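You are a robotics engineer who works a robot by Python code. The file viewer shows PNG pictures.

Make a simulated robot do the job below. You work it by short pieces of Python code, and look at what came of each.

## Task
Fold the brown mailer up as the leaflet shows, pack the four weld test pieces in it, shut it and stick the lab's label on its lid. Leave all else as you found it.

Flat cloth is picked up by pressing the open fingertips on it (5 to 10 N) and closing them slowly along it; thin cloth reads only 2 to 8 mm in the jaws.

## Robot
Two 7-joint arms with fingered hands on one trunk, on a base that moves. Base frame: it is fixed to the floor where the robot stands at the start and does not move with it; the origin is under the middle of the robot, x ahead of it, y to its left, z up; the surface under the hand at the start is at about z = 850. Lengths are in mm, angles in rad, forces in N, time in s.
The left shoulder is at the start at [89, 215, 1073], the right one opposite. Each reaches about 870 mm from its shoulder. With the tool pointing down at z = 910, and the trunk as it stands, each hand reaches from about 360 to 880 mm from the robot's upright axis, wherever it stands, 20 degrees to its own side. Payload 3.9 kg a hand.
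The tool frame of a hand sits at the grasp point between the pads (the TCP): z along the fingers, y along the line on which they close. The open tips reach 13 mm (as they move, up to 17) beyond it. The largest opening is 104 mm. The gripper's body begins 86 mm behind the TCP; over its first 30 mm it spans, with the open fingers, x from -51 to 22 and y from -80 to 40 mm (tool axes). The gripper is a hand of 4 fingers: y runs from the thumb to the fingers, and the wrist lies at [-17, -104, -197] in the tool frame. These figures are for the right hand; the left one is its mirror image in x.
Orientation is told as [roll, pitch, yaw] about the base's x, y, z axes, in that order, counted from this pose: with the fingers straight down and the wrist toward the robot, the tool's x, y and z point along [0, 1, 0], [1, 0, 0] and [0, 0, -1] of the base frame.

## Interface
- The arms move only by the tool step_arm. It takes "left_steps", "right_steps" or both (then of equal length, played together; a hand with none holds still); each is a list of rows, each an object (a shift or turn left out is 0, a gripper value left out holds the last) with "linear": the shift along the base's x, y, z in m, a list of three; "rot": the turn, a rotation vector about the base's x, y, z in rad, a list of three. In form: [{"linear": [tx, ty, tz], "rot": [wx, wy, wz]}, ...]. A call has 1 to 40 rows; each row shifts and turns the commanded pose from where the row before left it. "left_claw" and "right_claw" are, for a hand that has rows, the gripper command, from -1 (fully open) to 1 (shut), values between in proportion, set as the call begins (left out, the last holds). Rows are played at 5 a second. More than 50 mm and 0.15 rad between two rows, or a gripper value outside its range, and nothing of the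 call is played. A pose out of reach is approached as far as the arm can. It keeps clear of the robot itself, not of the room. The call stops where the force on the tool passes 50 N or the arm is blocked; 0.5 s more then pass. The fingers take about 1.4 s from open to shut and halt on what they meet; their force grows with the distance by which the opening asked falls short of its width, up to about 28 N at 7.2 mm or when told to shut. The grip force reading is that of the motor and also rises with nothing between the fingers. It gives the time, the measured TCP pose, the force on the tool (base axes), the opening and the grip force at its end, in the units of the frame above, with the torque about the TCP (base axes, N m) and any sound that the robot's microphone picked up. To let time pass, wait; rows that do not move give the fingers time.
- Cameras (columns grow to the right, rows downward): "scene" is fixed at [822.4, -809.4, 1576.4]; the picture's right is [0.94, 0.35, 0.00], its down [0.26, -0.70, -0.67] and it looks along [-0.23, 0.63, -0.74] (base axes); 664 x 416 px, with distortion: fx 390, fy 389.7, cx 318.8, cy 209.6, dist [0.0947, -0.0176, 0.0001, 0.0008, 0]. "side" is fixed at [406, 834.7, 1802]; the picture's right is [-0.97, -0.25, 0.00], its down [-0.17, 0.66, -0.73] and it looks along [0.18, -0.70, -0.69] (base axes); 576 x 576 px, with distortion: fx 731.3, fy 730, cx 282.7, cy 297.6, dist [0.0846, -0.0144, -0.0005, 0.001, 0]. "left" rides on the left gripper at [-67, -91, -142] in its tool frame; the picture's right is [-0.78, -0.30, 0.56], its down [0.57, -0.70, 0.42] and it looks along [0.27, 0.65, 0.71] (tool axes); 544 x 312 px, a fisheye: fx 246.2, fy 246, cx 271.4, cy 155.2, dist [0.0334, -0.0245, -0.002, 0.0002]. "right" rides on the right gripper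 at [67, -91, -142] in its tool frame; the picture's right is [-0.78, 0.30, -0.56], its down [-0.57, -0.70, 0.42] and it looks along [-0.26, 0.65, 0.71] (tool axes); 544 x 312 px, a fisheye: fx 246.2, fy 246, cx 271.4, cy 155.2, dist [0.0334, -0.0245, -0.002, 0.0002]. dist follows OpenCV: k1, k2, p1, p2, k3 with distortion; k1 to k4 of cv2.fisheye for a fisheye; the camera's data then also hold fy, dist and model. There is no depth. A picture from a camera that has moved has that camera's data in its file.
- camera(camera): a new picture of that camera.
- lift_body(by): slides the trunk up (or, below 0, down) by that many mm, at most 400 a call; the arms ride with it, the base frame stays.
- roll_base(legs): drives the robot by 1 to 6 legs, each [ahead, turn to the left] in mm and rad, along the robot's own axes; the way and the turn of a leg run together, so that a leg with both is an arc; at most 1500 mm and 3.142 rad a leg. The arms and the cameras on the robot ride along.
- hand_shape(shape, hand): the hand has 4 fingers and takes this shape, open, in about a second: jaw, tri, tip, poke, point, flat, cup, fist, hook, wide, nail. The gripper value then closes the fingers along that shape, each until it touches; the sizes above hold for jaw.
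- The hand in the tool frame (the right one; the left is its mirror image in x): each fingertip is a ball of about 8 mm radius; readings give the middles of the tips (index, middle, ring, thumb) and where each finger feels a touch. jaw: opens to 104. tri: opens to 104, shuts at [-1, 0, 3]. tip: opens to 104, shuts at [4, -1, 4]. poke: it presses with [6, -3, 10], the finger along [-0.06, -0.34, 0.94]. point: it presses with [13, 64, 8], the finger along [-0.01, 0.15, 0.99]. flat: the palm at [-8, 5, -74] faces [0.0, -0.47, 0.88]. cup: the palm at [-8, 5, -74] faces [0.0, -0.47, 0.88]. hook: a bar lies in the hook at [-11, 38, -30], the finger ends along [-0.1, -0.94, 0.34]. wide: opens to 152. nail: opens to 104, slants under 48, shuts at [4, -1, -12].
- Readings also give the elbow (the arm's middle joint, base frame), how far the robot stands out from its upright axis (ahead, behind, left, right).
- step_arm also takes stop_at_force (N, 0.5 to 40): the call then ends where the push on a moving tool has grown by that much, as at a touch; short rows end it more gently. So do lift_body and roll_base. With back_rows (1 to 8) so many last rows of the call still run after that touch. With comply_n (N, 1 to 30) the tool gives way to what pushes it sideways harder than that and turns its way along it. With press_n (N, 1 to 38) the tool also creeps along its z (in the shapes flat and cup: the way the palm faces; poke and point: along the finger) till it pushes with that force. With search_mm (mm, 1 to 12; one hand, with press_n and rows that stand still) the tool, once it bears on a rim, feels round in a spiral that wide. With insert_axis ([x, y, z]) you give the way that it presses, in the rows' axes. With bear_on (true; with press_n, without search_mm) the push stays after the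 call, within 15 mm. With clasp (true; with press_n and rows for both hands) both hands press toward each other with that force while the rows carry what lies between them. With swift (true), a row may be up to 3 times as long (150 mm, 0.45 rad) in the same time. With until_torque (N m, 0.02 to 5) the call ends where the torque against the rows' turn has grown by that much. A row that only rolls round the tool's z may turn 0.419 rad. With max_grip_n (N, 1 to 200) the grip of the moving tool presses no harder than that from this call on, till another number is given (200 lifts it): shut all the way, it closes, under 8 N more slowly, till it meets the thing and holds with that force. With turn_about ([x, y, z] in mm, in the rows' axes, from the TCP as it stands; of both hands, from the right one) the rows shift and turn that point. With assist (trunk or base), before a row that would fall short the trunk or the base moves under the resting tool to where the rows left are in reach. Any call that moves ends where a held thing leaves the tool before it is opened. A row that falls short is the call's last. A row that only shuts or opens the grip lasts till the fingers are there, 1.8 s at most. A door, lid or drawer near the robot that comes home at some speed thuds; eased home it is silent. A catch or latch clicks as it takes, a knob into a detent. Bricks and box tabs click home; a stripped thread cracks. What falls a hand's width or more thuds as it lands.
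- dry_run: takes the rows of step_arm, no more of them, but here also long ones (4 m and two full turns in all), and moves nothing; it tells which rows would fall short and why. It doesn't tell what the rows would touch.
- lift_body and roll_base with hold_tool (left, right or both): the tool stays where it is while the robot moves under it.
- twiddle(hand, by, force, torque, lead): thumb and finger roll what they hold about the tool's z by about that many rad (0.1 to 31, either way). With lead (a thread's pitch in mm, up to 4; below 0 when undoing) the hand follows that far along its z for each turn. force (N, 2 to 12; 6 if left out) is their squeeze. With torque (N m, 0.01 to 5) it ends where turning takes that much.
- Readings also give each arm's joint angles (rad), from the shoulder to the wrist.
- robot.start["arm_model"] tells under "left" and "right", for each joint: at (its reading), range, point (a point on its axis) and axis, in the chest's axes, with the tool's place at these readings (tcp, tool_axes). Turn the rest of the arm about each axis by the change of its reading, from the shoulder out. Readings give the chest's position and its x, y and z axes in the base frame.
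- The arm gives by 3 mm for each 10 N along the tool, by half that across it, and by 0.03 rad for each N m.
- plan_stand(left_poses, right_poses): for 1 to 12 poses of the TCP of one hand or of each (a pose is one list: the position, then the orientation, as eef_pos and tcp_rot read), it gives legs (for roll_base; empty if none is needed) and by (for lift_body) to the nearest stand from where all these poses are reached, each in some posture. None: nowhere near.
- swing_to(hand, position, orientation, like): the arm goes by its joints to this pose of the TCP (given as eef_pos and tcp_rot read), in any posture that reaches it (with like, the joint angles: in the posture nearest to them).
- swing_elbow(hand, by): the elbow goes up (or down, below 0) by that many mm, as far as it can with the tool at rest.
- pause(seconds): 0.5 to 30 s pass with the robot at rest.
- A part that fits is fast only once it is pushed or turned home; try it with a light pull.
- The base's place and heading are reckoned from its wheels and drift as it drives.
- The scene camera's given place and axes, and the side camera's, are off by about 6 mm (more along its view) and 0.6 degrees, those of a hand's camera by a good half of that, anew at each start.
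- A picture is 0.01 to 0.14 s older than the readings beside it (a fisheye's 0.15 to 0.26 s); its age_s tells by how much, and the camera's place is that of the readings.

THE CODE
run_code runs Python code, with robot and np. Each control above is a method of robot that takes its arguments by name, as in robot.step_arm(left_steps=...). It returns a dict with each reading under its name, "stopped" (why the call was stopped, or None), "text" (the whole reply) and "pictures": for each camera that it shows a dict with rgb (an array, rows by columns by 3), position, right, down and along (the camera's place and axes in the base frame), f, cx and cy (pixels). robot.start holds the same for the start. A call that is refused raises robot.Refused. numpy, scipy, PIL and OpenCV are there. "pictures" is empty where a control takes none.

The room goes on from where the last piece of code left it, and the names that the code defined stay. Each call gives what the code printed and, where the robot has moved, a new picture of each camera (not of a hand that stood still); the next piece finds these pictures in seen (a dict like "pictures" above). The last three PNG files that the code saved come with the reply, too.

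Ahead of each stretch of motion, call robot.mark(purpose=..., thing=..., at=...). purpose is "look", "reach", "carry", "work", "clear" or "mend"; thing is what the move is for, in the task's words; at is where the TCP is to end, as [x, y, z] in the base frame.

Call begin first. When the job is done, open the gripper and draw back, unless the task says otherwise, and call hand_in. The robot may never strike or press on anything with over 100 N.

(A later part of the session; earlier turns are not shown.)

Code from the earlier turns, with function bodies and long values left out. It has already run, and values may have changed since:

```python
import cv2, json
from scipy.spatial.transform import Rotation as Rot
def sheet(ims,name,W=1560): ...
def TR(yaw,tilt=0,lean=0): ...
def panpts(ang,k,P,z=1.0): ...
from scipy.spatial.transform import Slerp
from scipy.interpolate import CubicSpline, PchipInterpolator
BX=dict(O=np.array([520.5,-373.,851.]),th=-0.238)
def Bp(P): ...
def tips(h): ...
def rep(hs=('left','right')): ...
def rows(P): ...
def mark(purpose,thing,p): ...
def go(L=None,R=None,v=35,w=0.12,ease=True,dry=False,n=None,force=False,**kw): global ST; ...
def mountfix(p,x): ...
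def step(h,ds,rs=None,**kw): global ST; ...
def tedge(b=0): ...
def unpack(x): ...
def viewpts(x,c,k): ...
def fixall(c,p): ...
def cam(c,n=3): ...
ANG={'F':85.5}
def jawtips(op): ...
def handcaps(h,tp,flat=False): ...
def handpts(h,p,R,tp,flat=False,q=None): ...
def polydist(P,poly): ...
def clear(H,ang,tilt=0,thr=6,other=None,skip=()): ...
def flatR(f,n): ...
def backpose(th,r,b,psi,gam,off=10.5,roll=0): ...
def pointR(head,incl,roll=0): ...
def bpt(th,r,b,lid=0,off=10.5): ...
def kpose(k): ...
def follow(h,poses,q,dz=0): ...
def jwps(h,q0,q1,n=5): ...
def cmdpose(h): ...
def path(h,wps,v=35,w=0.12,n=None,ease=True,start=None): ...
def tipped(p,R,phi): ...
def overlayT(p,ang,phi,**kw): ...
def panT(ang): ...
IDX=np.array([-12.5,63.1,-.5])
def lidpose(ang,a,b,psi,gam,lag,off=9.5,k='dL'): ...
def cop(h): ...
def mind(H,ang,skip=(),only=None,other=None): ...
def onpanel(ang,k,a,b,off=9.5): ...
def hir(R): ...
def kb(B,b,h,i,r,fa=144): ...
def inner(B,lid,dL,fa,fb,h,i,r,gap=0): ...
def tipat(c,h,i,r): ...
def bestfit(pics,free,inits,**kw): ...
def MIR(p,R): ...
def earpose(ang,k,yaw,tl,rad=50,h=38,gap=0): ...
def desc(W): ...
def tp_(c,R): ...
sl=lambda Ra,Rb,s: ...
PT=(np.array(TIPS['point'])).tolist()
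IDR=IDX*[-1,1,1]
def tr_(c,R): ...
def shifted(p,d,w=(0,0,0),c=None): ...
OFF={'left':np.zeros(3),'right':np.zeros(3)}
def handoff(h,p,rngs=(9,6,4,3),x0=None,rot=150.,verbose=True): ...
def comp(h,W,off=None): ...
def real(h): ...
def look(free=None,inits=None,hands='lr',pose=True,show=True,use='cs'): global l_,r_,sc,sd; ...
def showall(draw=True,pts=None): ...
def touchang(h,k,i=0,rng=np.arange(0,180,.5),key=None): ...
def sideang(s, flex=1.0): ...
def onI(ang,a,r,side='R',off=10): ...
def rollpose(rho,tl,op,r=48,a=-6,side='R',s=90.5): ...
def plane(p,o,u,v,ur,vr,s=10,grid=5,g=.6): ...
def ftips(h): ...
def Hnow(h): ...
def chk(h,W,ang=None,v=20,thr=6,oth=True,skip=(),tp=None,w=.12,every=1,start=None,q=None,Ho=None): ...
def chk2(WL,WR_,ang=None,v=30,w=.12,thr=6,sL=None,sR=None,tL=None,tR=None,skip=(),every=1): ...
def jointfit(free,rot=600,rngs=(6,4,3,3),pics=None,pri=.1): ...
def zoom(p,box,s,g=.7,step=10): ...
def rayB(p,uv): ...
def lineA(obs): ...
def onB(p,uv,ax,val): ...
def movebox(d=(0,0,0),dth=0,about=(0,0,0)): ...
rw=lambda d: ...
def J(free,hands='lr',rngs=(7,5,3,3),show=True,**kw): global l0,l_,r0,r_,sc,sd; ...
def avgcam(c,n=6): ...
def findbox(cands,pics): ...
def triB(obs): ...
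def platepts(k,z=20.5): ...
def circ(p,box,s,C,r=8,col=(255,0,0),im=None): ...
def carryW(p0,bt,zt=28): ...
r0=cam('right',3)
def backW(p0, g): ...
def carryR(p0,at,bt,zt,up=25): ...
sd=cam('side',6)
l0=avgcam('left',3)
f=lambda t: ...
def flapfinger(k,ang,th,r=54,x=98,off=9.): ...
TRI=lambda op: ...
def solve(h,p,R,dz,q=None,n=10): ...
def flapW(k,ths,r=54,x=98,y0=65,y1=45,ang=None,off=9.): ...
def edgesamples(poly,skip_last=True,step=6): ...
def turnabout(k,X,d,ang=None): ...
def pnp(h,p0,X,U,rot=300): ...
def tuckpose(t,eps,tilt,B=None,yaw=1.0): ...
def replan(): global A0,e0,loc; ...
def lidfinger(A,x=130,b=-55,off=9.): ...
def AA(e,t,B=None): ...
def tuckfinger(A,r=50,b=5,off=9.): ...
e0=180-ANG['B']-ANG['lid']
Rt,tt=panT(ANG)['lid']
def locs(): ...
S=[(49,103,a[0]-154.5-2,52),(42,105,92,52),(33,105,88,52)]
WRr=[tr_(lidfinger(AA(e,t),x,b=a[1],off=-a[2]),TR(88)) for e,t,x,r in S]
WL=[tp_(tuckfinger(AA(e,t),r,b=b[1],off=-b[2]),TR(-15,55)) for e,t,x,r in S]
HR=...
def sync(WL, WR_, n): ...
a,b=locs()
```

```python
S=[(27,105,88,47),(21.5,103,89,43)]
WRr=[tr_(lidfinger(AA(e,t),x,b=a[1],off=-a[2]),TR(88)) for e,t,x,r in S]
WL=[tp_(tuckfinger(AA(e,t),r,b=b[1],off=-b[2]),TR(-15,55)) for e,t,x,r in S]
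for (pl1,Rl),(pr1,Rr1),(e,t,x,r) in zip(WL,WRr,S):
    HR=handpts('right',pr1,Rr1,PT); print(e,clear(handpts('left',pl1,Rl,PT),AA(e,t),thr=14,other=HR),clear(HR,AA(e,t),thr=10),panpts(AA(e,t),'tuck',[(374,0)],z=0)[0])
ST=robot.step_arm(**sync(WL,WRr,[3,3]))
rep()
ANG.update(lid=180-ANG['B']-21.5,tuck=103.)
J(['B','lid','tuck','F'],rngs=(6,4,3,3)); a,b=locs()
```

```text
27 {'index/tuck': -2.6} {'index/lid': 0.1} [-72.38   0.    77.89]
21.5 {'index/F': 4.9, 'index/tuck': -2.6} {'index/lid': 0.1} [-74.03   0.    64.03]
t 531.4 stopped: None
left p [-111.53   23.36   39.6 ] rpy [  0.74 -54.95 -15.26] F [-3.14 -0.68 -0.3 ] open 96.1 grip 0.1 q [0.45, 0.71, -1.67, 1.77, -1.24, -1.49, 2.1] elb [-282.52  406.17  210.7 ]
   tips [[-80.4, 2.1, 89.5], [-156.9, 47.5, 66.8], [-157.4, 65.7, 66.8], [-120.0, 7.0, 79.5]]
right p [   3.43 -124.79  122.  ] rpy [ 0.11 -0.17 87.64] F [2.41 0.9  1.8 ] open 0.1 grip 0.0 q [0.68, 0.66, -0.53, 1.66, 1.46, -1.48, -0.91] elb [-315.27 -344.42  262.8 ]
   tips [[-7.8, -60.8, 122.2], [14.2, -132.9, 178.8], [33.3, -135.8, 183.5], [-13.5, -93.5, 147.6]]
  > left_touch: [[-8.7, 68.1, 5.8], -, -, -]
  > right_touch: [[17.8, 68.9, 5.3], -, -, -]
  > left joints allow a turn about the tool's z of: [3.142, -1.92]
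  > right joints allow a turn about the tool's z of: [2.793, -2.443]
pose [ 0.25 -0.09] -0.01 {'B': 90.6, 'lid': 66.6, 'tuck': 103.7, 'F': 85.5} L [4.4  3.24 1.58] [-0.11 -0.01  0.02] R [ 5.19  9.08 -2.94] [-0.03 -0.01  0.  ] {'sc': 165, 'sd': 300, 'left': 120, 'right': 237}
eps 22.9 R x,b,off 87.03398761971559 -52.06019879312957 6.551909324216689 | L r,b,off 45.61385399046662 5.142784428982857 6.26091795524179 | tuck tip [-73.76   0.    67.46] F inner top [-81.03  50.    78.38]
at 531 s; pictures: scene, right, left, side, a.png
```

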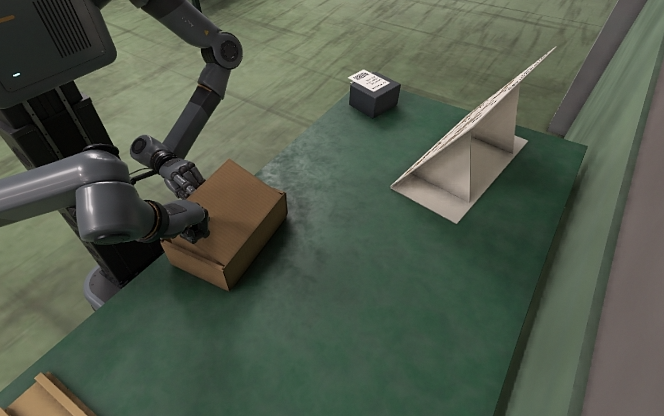

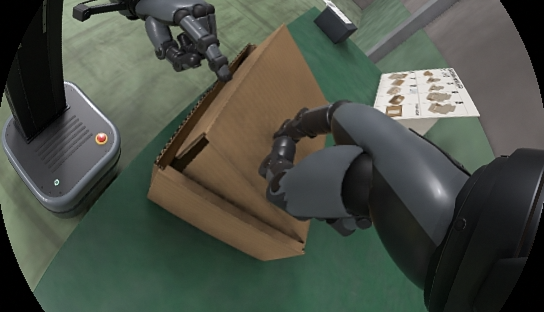

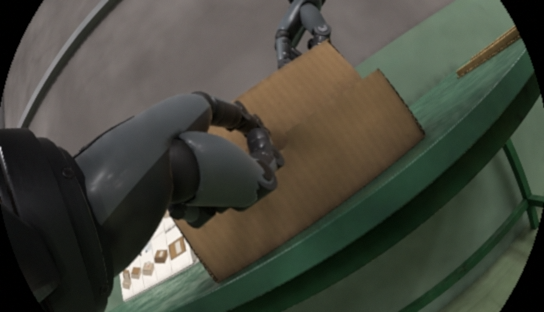

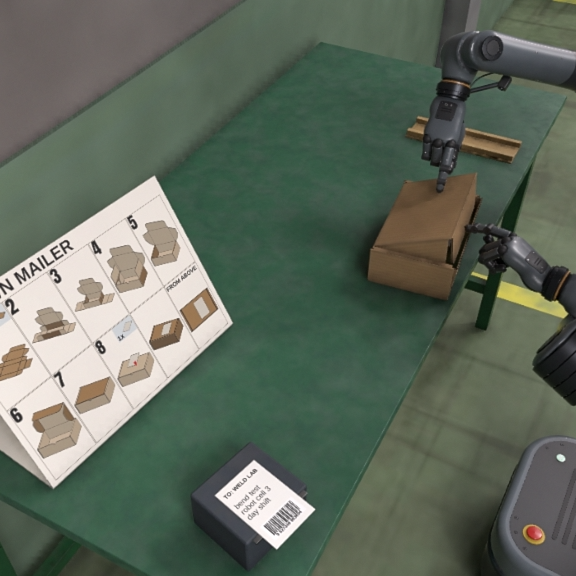

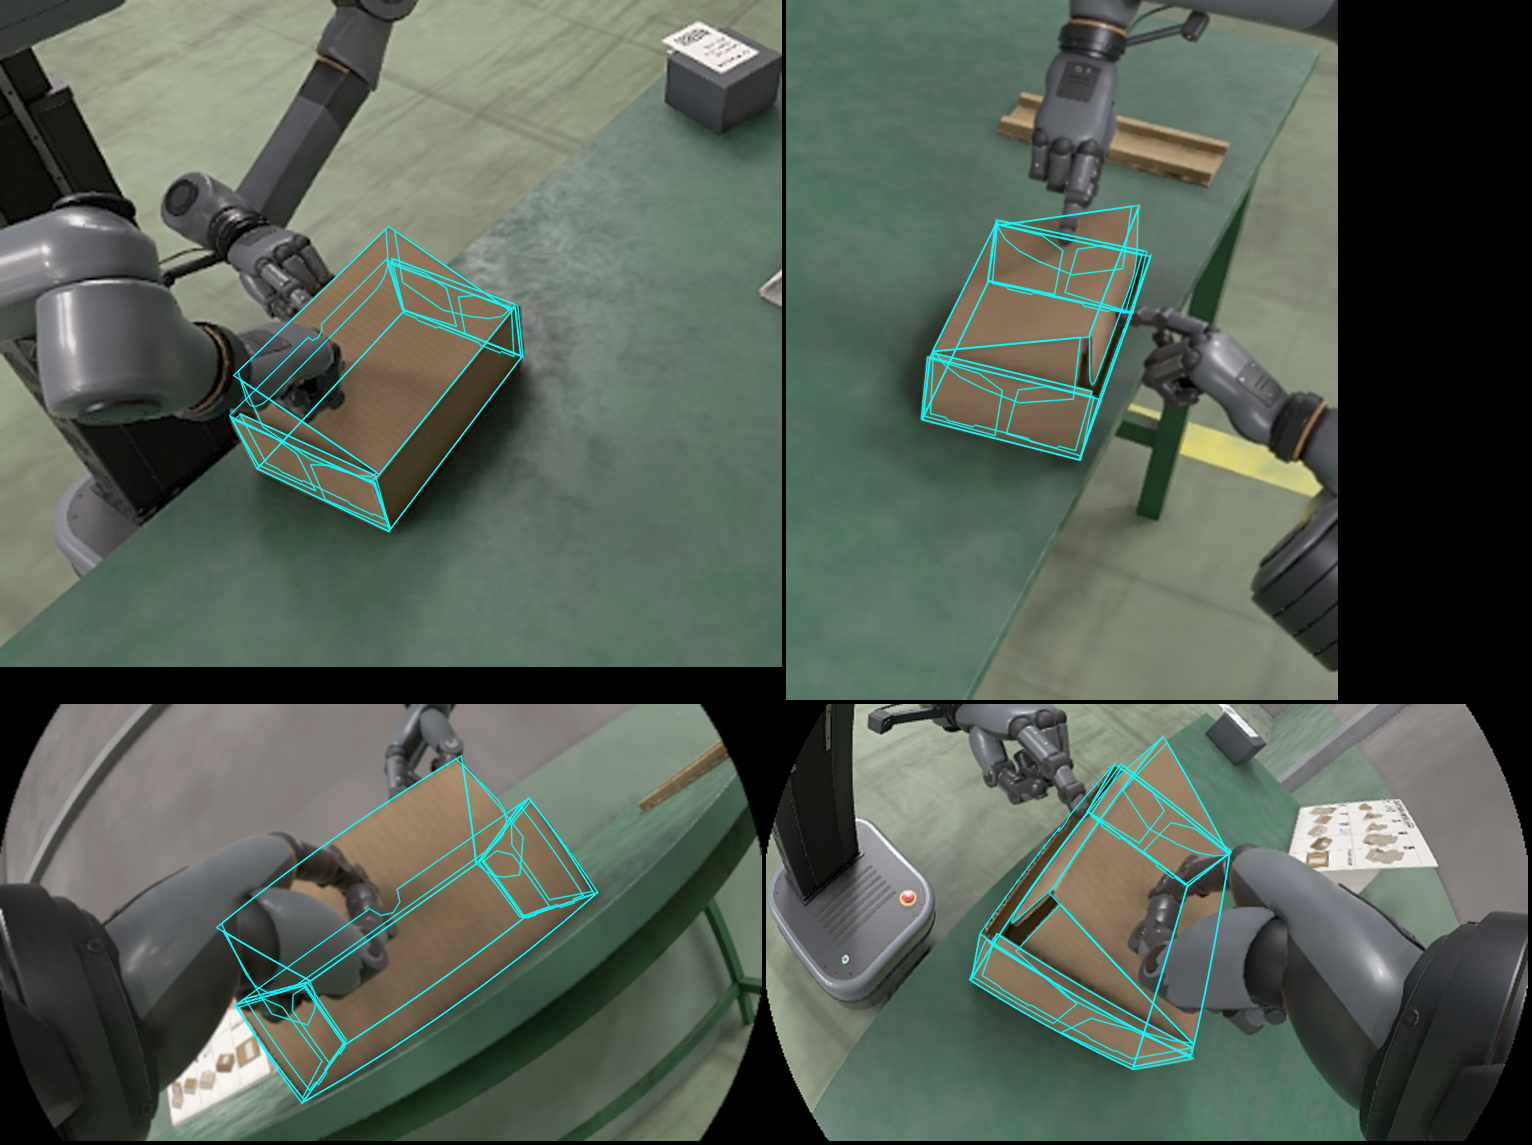

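```python
c=real('left')[0]+real('left')[1]@IDX
WL=[tp_(c+[-6,0,0.5],TR(-15,55)),tp_(c+[-22,3,3],TR(-15,55)),tp_(c+[-45,12,8],TR(-15,55))]
WRr=[tr_(lidfinger(AA(e,95),x,b=a[1],off=7.5),TR(88)) for e,x in ((19,89),(12,92),(6,96))]
ST=robot.step_arm(**sync(WL,WRr,[2,3,3]))
rep()
ANG.update(lid=180-ANG['B']-7,tuck=92.)
J(['B','lid','F'],rngs=(6,4,3,3)); a,b=locs()
```

```text
t 533.5 stopped: None
left p [-156.46   36.35   47.6 ] rpy [  0.11 -54.55 -14.86] F [ 0.21 -0.08 -0.3 ] open 0.0 grip 0.1 q [0.4, 0.75, -1.73, 1.86, -1.3, -1.56, 2.07] elb [-300.13  418.63  208.9 ]
   tips [[-124.2, 14.2, 99.1], [-201.5, 60.7, 75.1], [-202.0, 78.9, 75.0], [-164.6, 20.1, 87.7]]
right p [ -12.96 -123.64   99.8 ] rpy [-0.    0.11 88.16] F [ 0.69 -0.72  2.7 ] open 96.3 grip 0.0 q [0.62, 0.68, -0.55, 1.71, 1.44, -1.45, -0.92] elb [-329.03 -348.93  252.2 ]
   tips [[-24.3, -61.5, 100.0], [-2.2, -131.4, 156.6], [16.9, -134.1, 161.4], [-30.3, -92.4, 125.2]]
  > right_touch: [[16.0, 66.8, 5.8], -, -, -]
  > left joints allow a turn about the tool's z of: [3.142, -1.92]
  > right joints allow a turn about the tool's z of: [2.793, -2.443]
pose [-0.96  0.43] 0.08 {'B': 89.9, 'lid': 82.6, 'F': 84.7} L [4.04 3.76 0.24] [-0.08 -0.    0.02] R [3.53 9.89 1.06] [-0.02  0.01 -0.05] {'sc': 181, 'sd': 329, 'left': 176, 'right': 215}
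eps 7.5 R x,b,off 97.71084324613375 -50.67551300801268 8.520050809234252 | L r,b,off 3.6704316139394564 18.490706855240727 47.399704412945894 | tuck tip [-78.89   0.    28.43] F inner top [-82.11  50.    78.31]
at 534 s; pictures: scene, right, left, side, a.png
```

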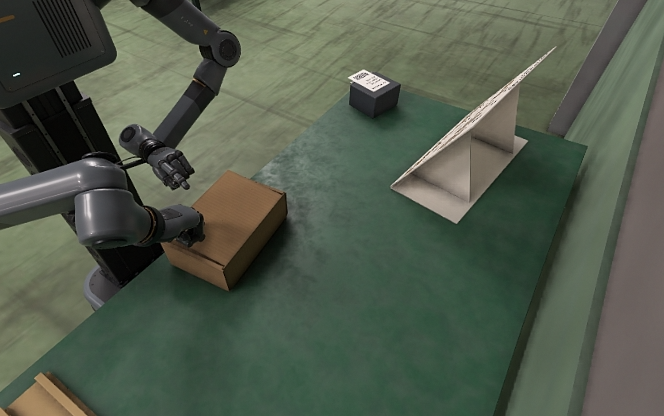

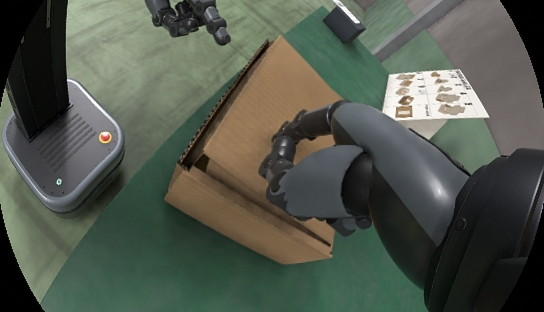

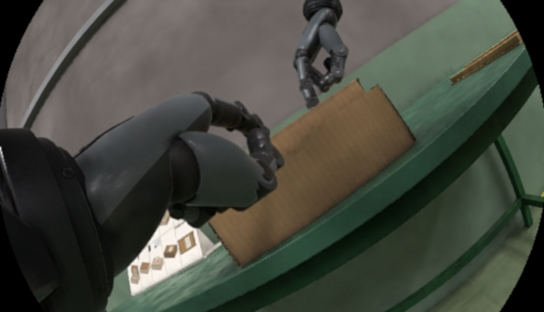

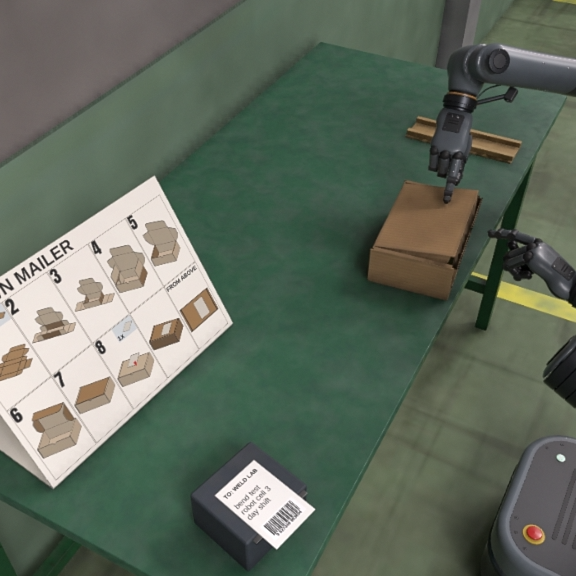

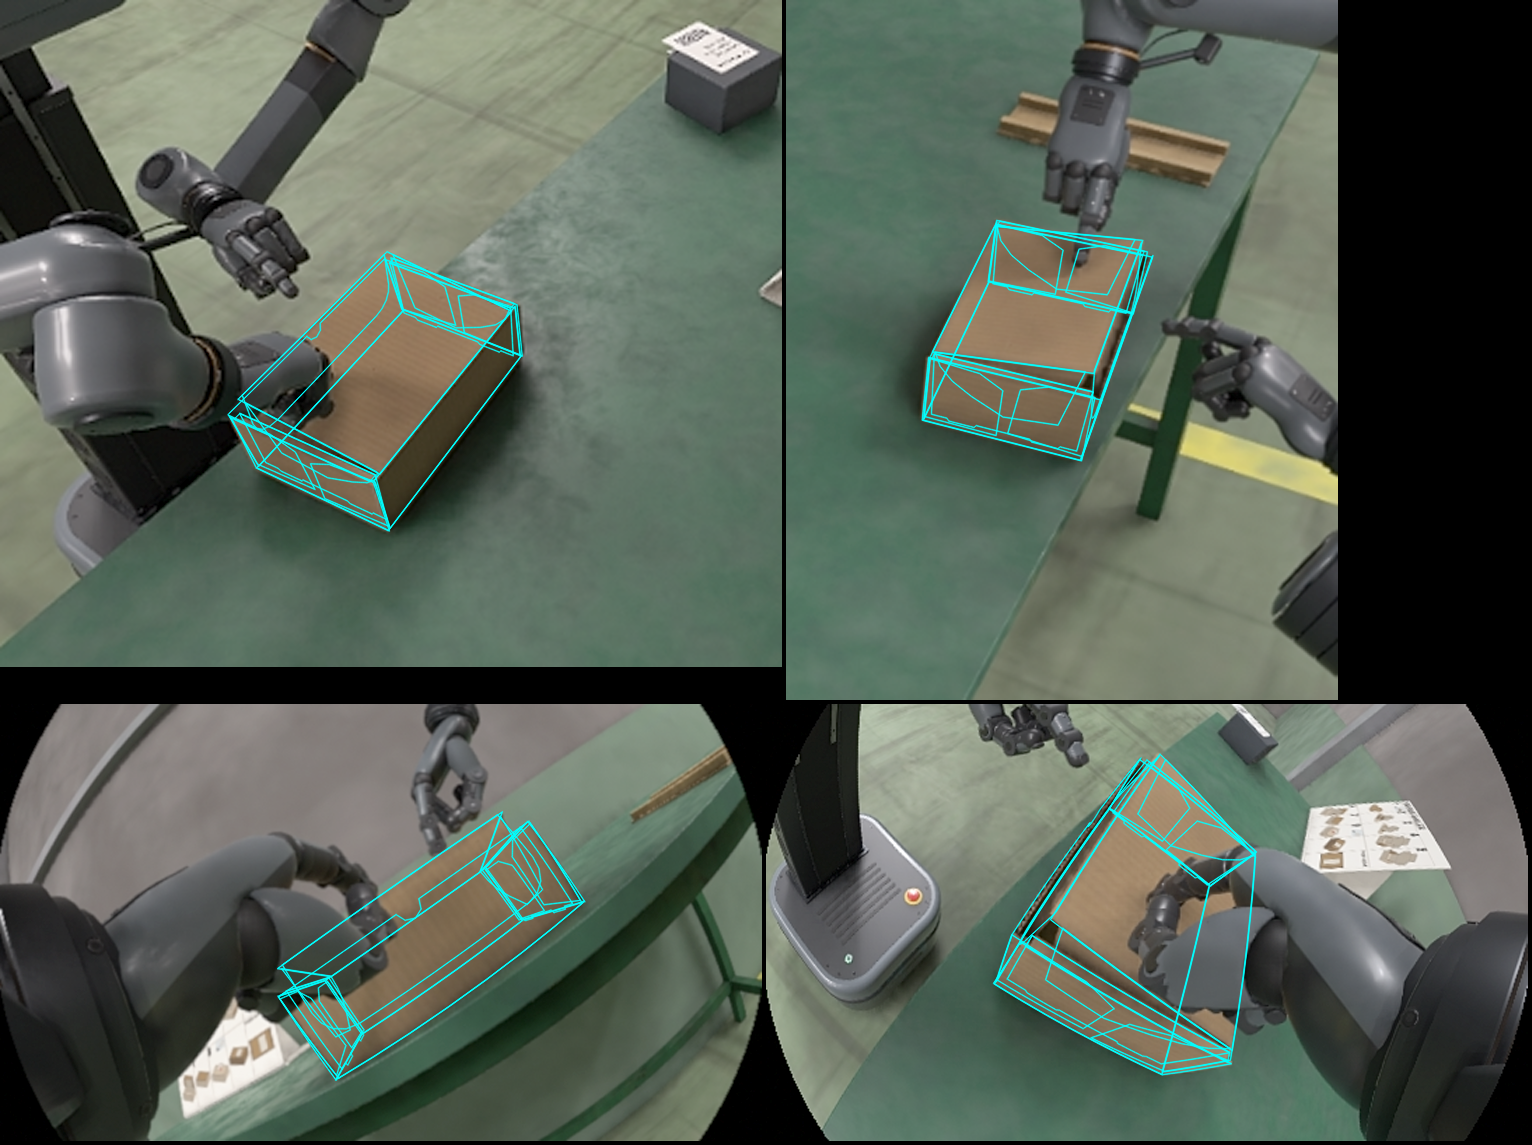

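```python
step('right',[[-.3,0,-3]]*4+[[0,0,-2]]*4,stop_at_force=7)
rep(['right'])
ANG.update(lid=180-ANG['B']+0.5,tuck=88.)
J(['B','lid','F'],rngs=(6,4,3,3)); a,b=locs()
```

```text
t 535.6 stopped: None
right p [ -13.83 -123.64   83.6 ] rpy [-0.06 -0.29 88.08] F [ 0.16 -2.2   7.4 ] open 96.3 grip 0.1 q [0.6, 0.67, -0.56, 1.69, 1.43, -1.43, -0.96] elb [-330.34 -344.17  248.1 ]
   tips [[-24.8, -60.8, 83.4], [-3.2, -131.8, 140.4], [16.0, -134.6, 145.2], [-31.1, -92.6, 109.2]]
  > right_touch: [[13.0, 65.6, 5.9], -, -, -]
  > right joints allow a turn about the tool's z of: [2.793, -2.443]
pose [-0.25 -1.29] -0.02 {'B': 89.5, 'lid': 90.4, 'F': 84.9} L [2.45 3.21 0.98] [-0.08  0.01  0.02] R [ 2.32  9.71 -7.72] [ 0.   -0.01 -0.03] {'sc': 126, 'sd': 275, 'left': 189, 'right': 209}
eps 0.1 R x,b,off 98.78739694554471 -49.174931511050154 -3.543514467666323 | L r,b,off -19.352717921243425 18.84620770394878 49.18515650793789 | tuck tip [-75.45   0.     8.93] F inner top [-81.92  50.    78.32]
at 536 s; pictures: scene, right, side, a.png
```

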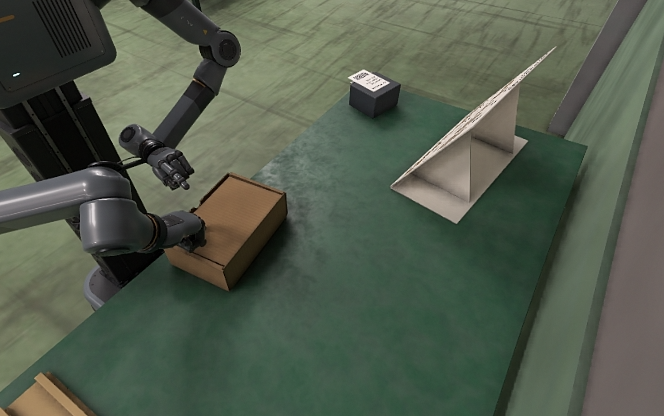

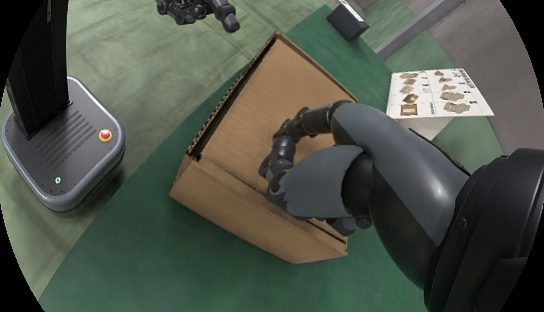

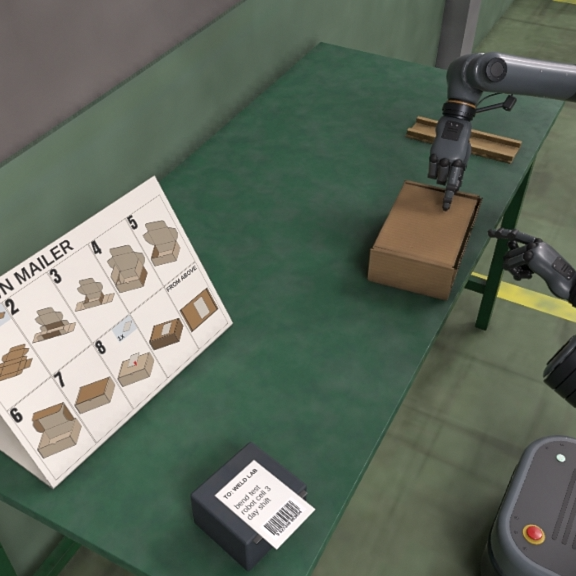

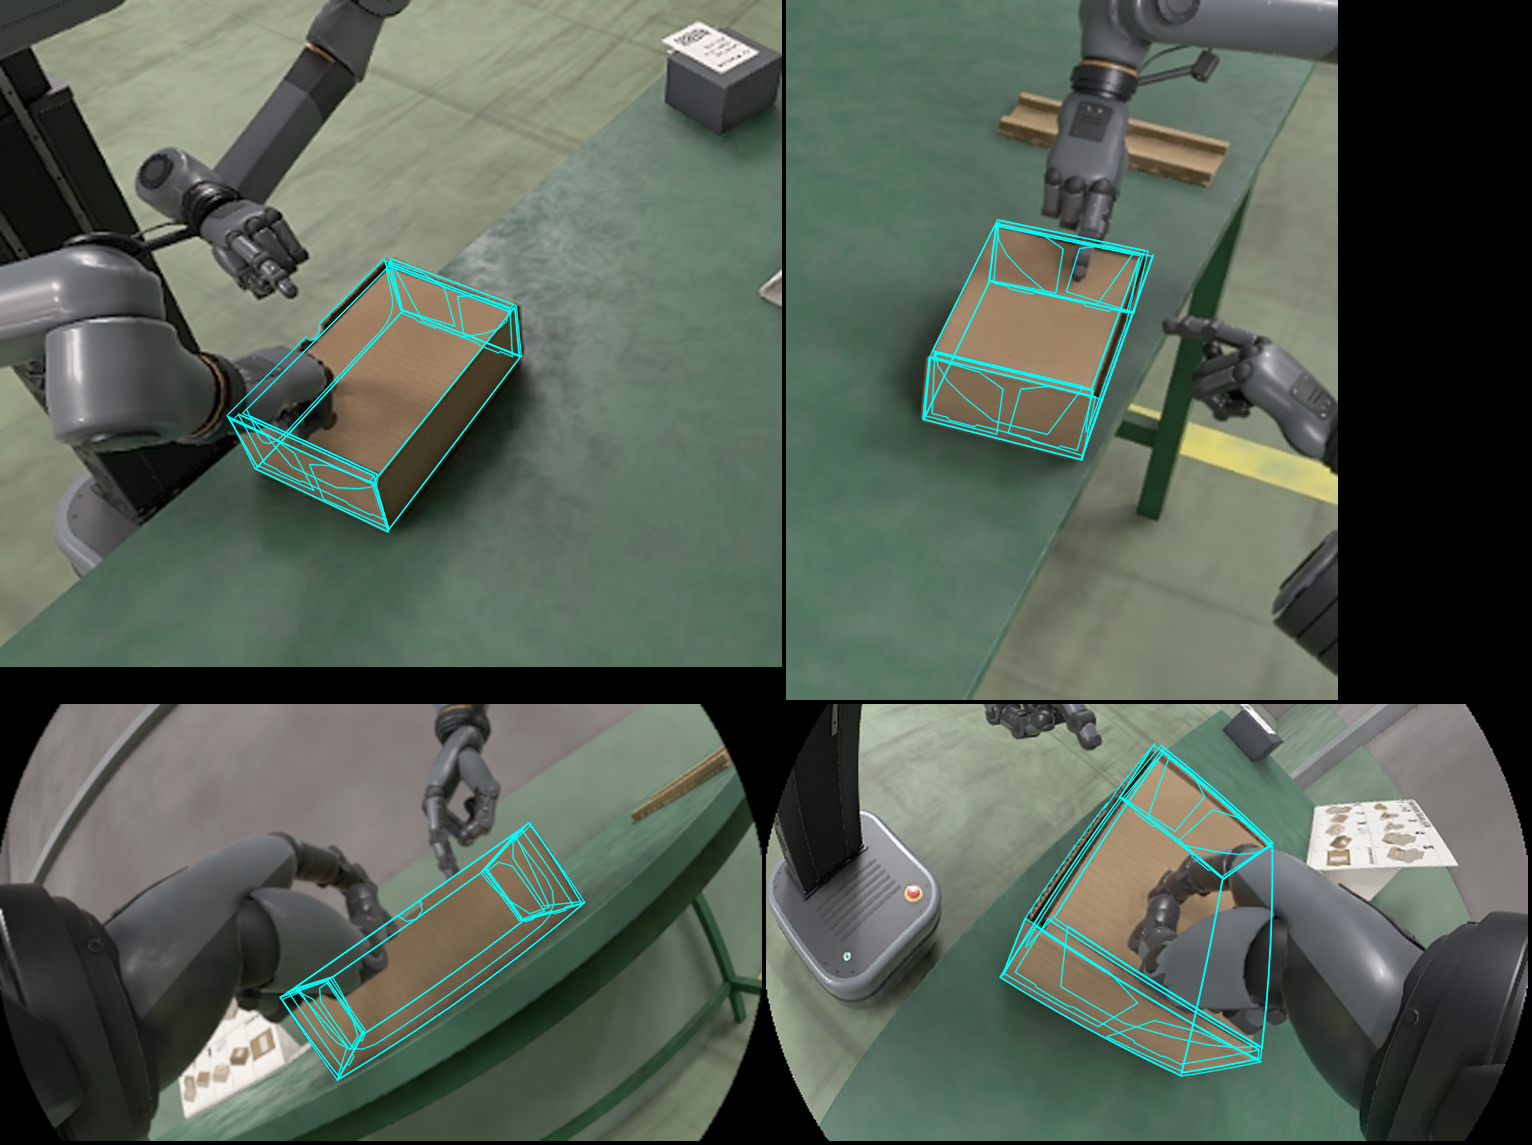

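```python
OFF['right']=np.array([3.5,9.7,-1.]); OFF['left']=np.array([3.,3.3,0.5])
W1=[tp_(np.array([-112,22,72.]),TR(-15,58)),tp_(np.array([-96,25,63.]),TR(-15,58))]
W2=[tp_(np.array([-80,25,63.]),TR(-15,58))]
q=chk('left',W1+W2,v=15,thr=12)
mark('work','mailer front wall',W2[-1][0])
go(L=comp('left',W1),v=15)
go(L=comp('left',W2),v=4,stop_at_force=5)
rep()
J(['F'],rngs=(6,4,3,3))
```

```text
0 [-152.   40.   48.] e 0.0 [ 0.4   0.76 -1.73  1.87 -1.29 -1.56  2.08] {}
1 [-152.   40.   44.] e 0.0 [ 0.4   0.75 -1.73  1.84 -1.3  -1.56  2.09] {}
2 [-150.   41.   34.] e 0.0 [ 0.4   0.73 -1.73  1.79 -1.32 -1.56  2.13] {}
3 [-144.   42.   22.] e 0.0 [ 0.4   0.71 -1.73  1.72 -1.33 -1.56  2.17] {}
4 [-135.   44.   13.] e 0.0 [ 0.41  0.71 -1.73  1.67 -1.34 -1.56  2.21] {}
5 [-122.   46.    9.] e 0.0 [ 0.42  0.71 -1.72  1.65 -1.32 -1.53  2.24] {'index/F': 0.7, 'index/tuck': 10.4}
6 [-113.   46.    9.] e 0.0 [ 0.43  0.71 -1.71  1.64 -1.31 -1.52  2.24] {'index/F': -8.5, 'index/lid': 10.3, 'index/tuck': 1.1}
7 [-109.   46.    9.] e 0.0 [ 0.44  0.71 -1.71  1.64 -1.31 -1.51  2.25] {'index/F': -7.5, 'index/lid': 8.2, 'index/tuck': -2.9}
t 539.2 stopped: stopped in row 6 (left hand): the force on the tool changed by as much as was asked; the commanded pose now lies on the row's line, as far along as the tool got
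left p [-117.1    41.24   10.2 ] rpy [ -0.34 -58.27 -15.09] F [-0.79 -1.   -0.1 ] open 96.2 grip 0.1 q [0.43, 0.7, -1.71, 1.64, -1.32, -1.52, 2.24] elb [-292.19  402.63  208.4 ]
   tips [[-88.4, 19.9, 64.0], [-163.5, 66.6, 34.3], [-163.8, 84.9, 33.8], [-127.9, 26.0, 50.0]]
right p [ -13.76 -122.99   84.  ] rpy [-0.11 -0.57 88.04] F [0.54 0.57 2.5 ] open 95.8 grip 0.0 q [0.6, 0.66, -0.56, 1.68, 1.43, -1.42, -0.96] elb [-329.96 -343.01  248.1 ]
   tips [[-24.8, -60.7, 84.4], [-3.2, -131.4, 140.7], [16.0, -134.2, 145.6], [-31.1, -92.0, 109.8]]
  > left_touch: [[-9.4, 69.6, 6.4], -, -, -]
  > right_touch: [[12.9, 62.8, 6.1], -, -, -]
  > left joints allow a turn about the tool's z of: [3.316, -1.745]
  > stopped in row 6 (left hand): the force on the tool changed by as much as was asked; the commanded pose now lies on the row's line, as far along as the tool got
pose [0.56 0.07] 0.04 {'F': 90.9} L [6.2  0.91 1.6 ] [-0.08 -0.32 -0.  ] R [ 2.83 11.35 -7.57] [-0.    0.01 -0.  ] {'sc': 163, 'sd': 366, 'left': 167, 'right': 303}
at 539 s; pictures: scene, left, side, a.png
```

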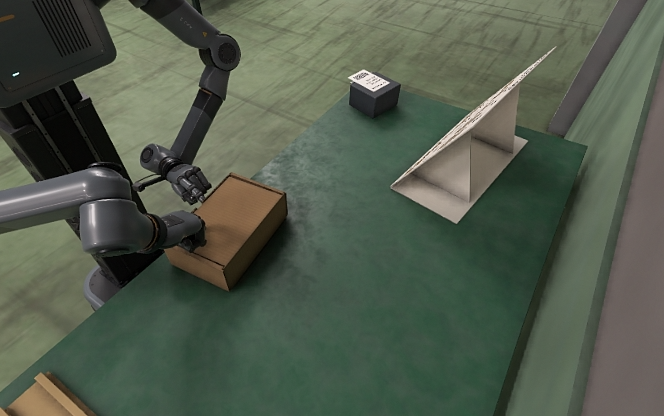

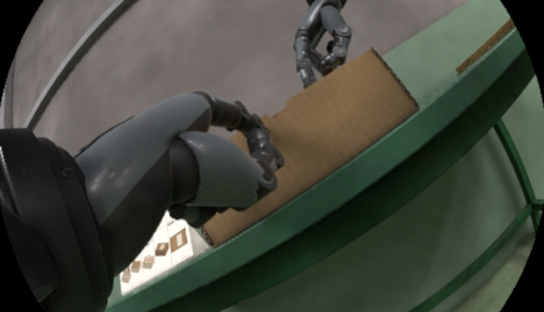

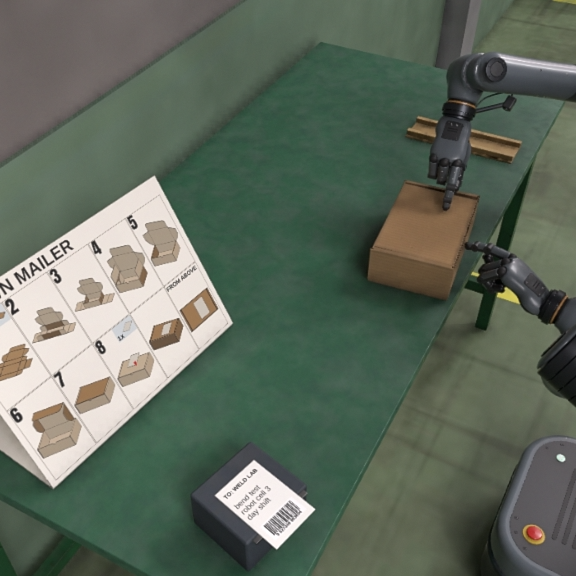

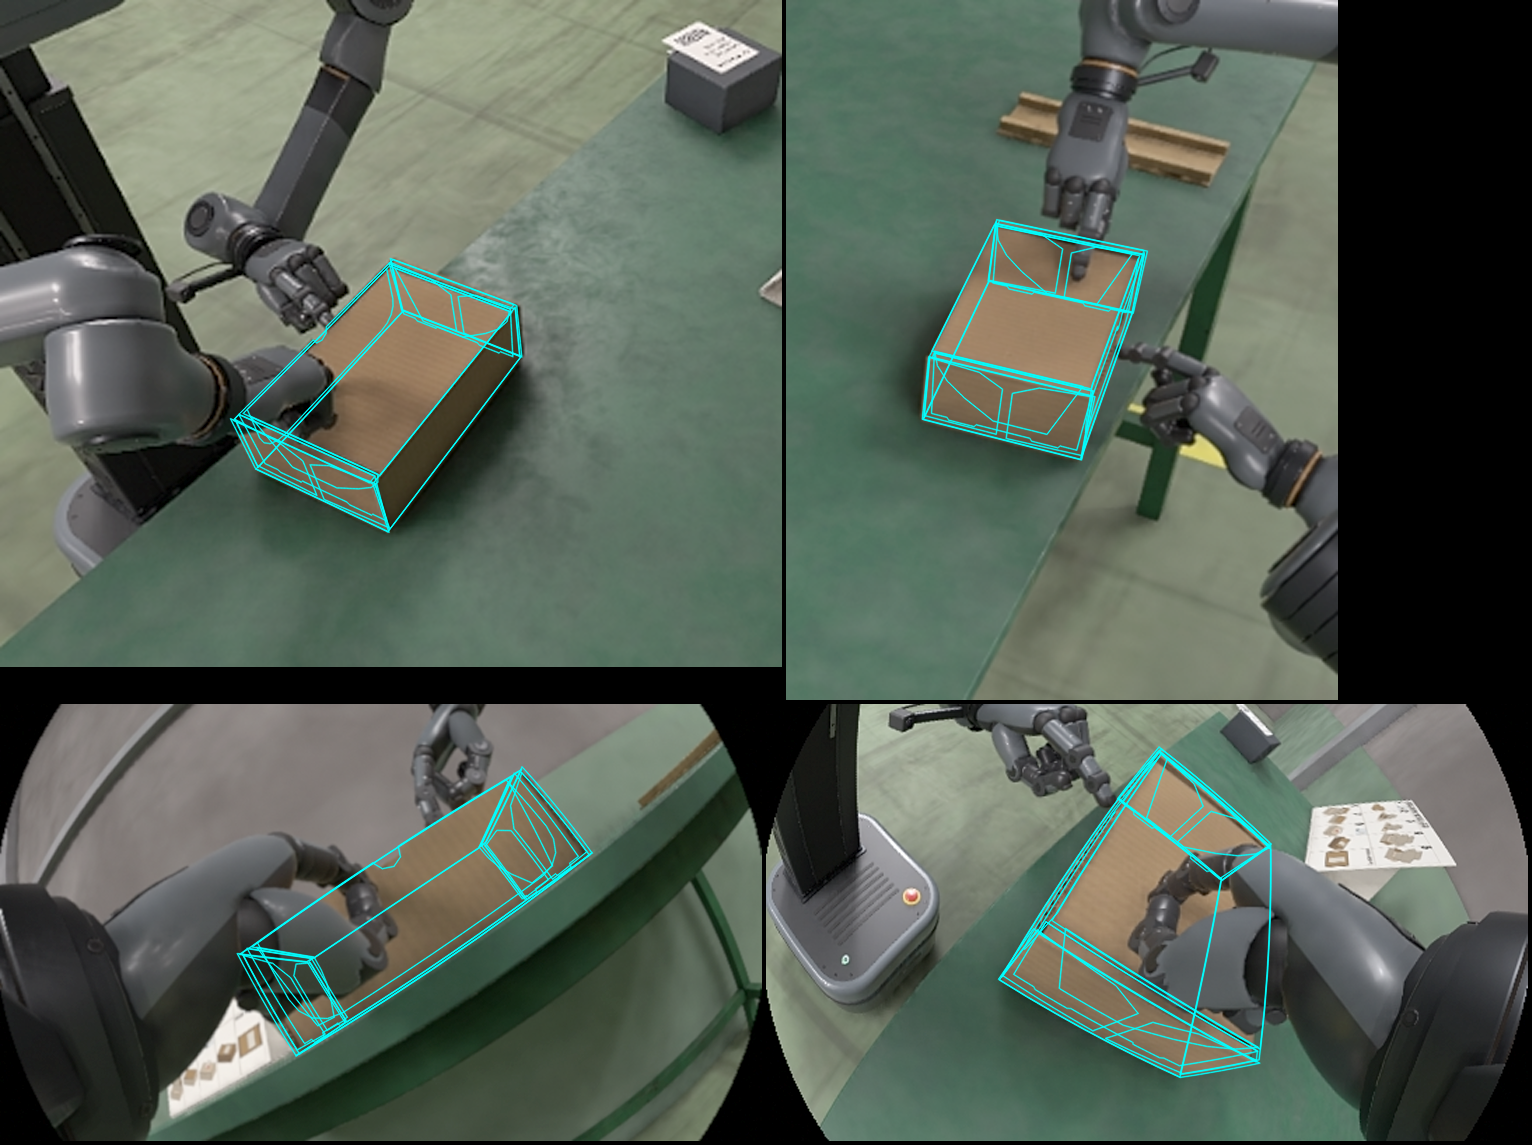

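```python
sd=cam('side',8); sc=cam('scene',8)
sheet([zoom(sd,(180,430,330,576),7)],'a.png')
sheet([zoom(sc,(340,60,410,125),14),zoom(r0,(320,0,380,50),9)],'b.png')
sheet([zoom(sd,(130,270,235,360),12)],'c.png')
```

```text
at 539 s; pictures: a.png, b.png, c.png
```

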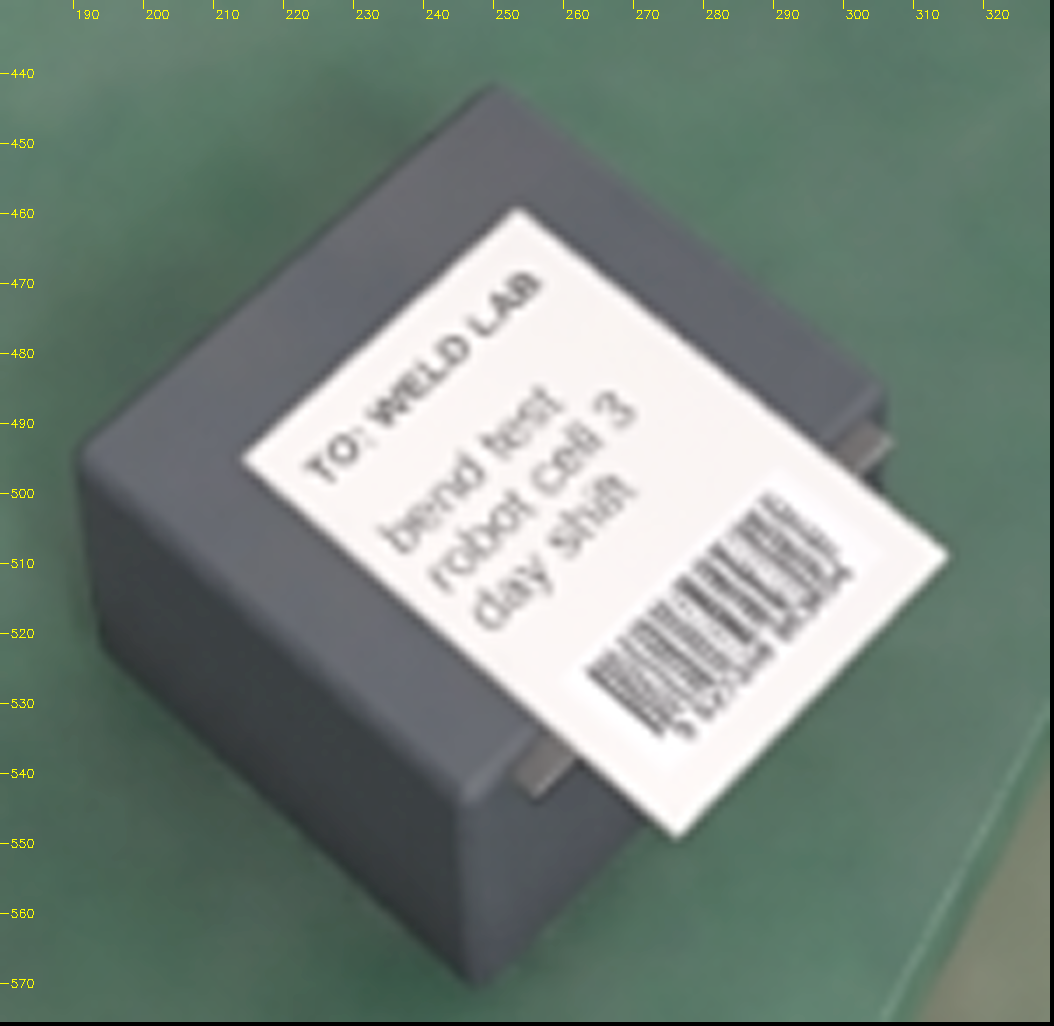

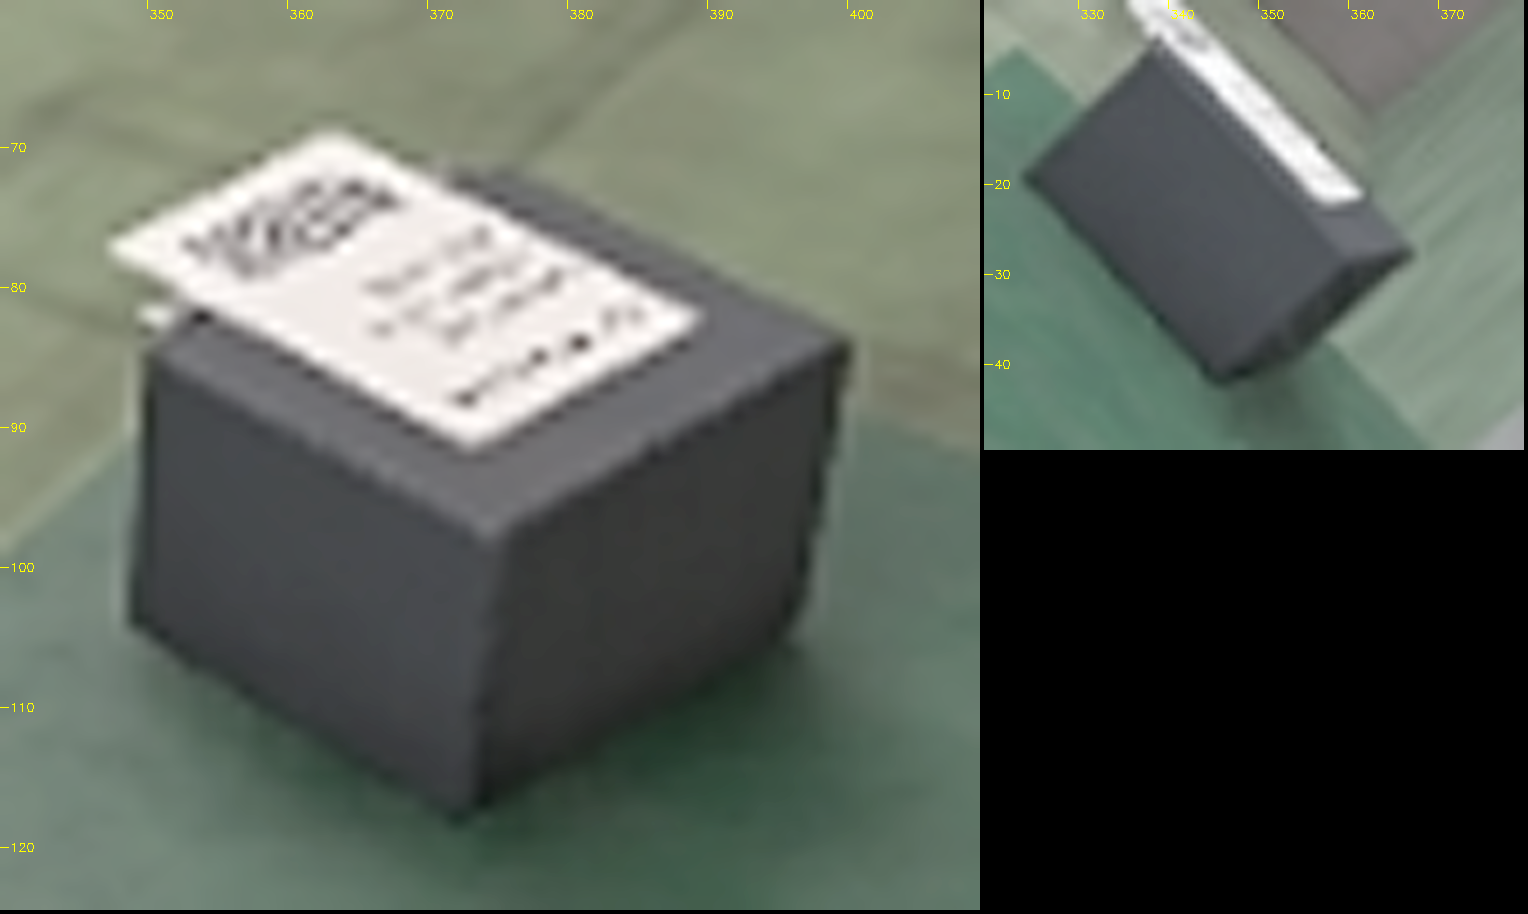

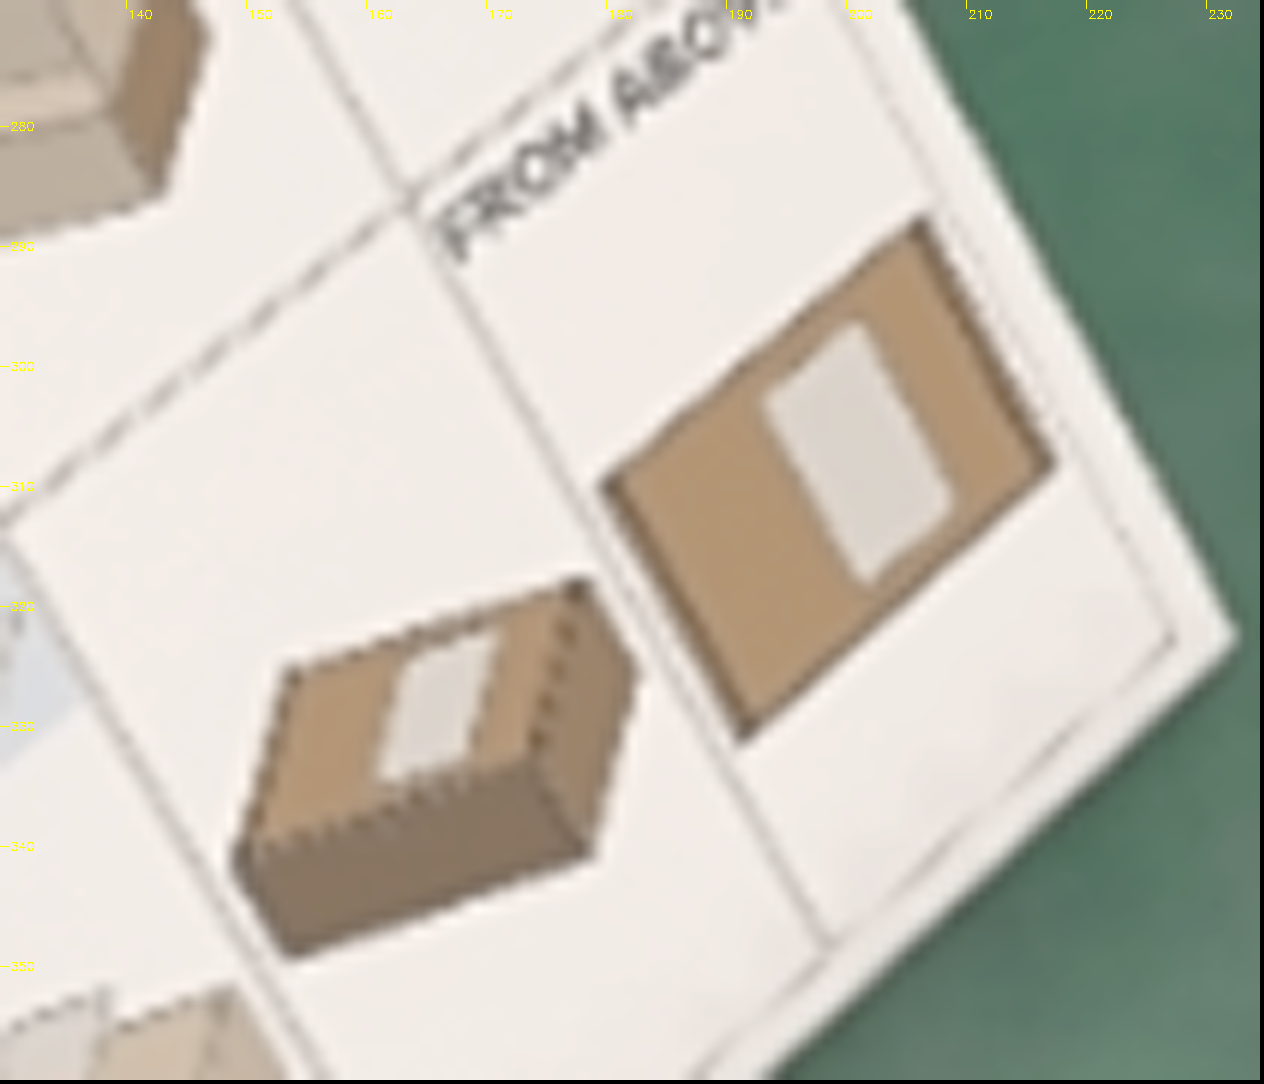

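```python
Hh=cv2.getPerspectiveTransform(np.float32([(179.2,309.7),(206.3,287.2),(217.6,308.2),(191.2,331.8)]),np.float32([(78,121),(78,-121),(-78,-121),(-78,121)]))
Lc=cv2.perspectiveTransform(np.float32([[(192.7,302.8),(200.9,295.8),(209.1,311.6),(201.5,318.7)]]),Hh)[0]; print(Lc.round(1),Lc.mean(0))
LAB=[]
for u,v in zip([(213.8,495.2),(253.5,459),(315.3,508.8),(276.3,549.7)],[(389.7,82.3),(373,91.7),(347,77),(363,68.7)]):
    X,e=triB([(sd,np.array(u)),(sc,np.array(v))]); LAB.append(X); print(X.round(1),e)
LAB=np.array(LAB); print([np.linalg.norm(LAB[i]-LAB[(i+1)%4]).round(1) for i in range(4)])
d=(LAB[0]+LAB[1]-LAB[2]-LAB[3])/2; print(d,np.degrees(np.arctan2(d[1],d[0])))
for u,v in zip([(190.5,494),(250,441.3),(306.5,485.5),(245.5,543.5),(194,522)],[(400.3,84),(374.8,97.5),(349.8,84.5),(374,71.3),(396.5,104.5)]):
    X,e=triB([(sd,np.array(u)),(sc,np.array(v))]); print('block',X.round(1),e)
print(onB(sd,(248,571),2,0), onB(sd,(255.5,543),2,68),onB(sd,(307,493),2,68))
print(tedge(600),tedge(0),BX,Bp(ST['chest position']))
```

```text
[[ 56.6  18. ]
 [ 57.2 -56.6]
 [-57.2 -54.5]
 [-59.   16.8]] [ -0.6  -19.07]
[123.7 693.2  73.5] [[0.0, -0.0], [0.0, -0.0]]
[ 96.9 620.9  73.3] [[-0.0, -0.0], [-0.0, -0.0]]
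[ -9.9 662.4  74.4] [[-0.5, 0.0], [-0.2, -0.0]]
[ 16.  733.8  73.8] [[0.1, -0.0], [0.0, -0.0]]
[np.float64(77.1), np.float64(114.6), np.float64(76.0), np.float64(115.2)]
[107.28 -41.08  -0.7 ] -20.950810760253763
block [155.2 701.9  71. ] [[-0.3, -0.0], [-0.1, -0.0]]
block [113.6 594.8  72.6] [[0.1, 0.0], [0.1, -0.0]]
block [ 14.  631.6  70.6] [[-0.5, 0.0], [-0.2, -0.0]]
block [ 54.6 739.   71.4] [[1.4, 0.1], [0.6, -0.0]]
block [155.4 702.1  -1.7] [[0.5, 0.0], [0.2, -0.0]]
[ 55.33 740.26   0.  ] [ 45.54 732.6   68.  ] [  9.21 640.39  68.  ]
-31.128659946056594 -99.58983738456793 {'O': array([ 432.6 , -337.93,  850.2 ]), 'th': np.float64(-0.11900594623371664)} [-534.46   57.07  423.  ]
at 539 s; pictures: none, as the robot has not moved
```

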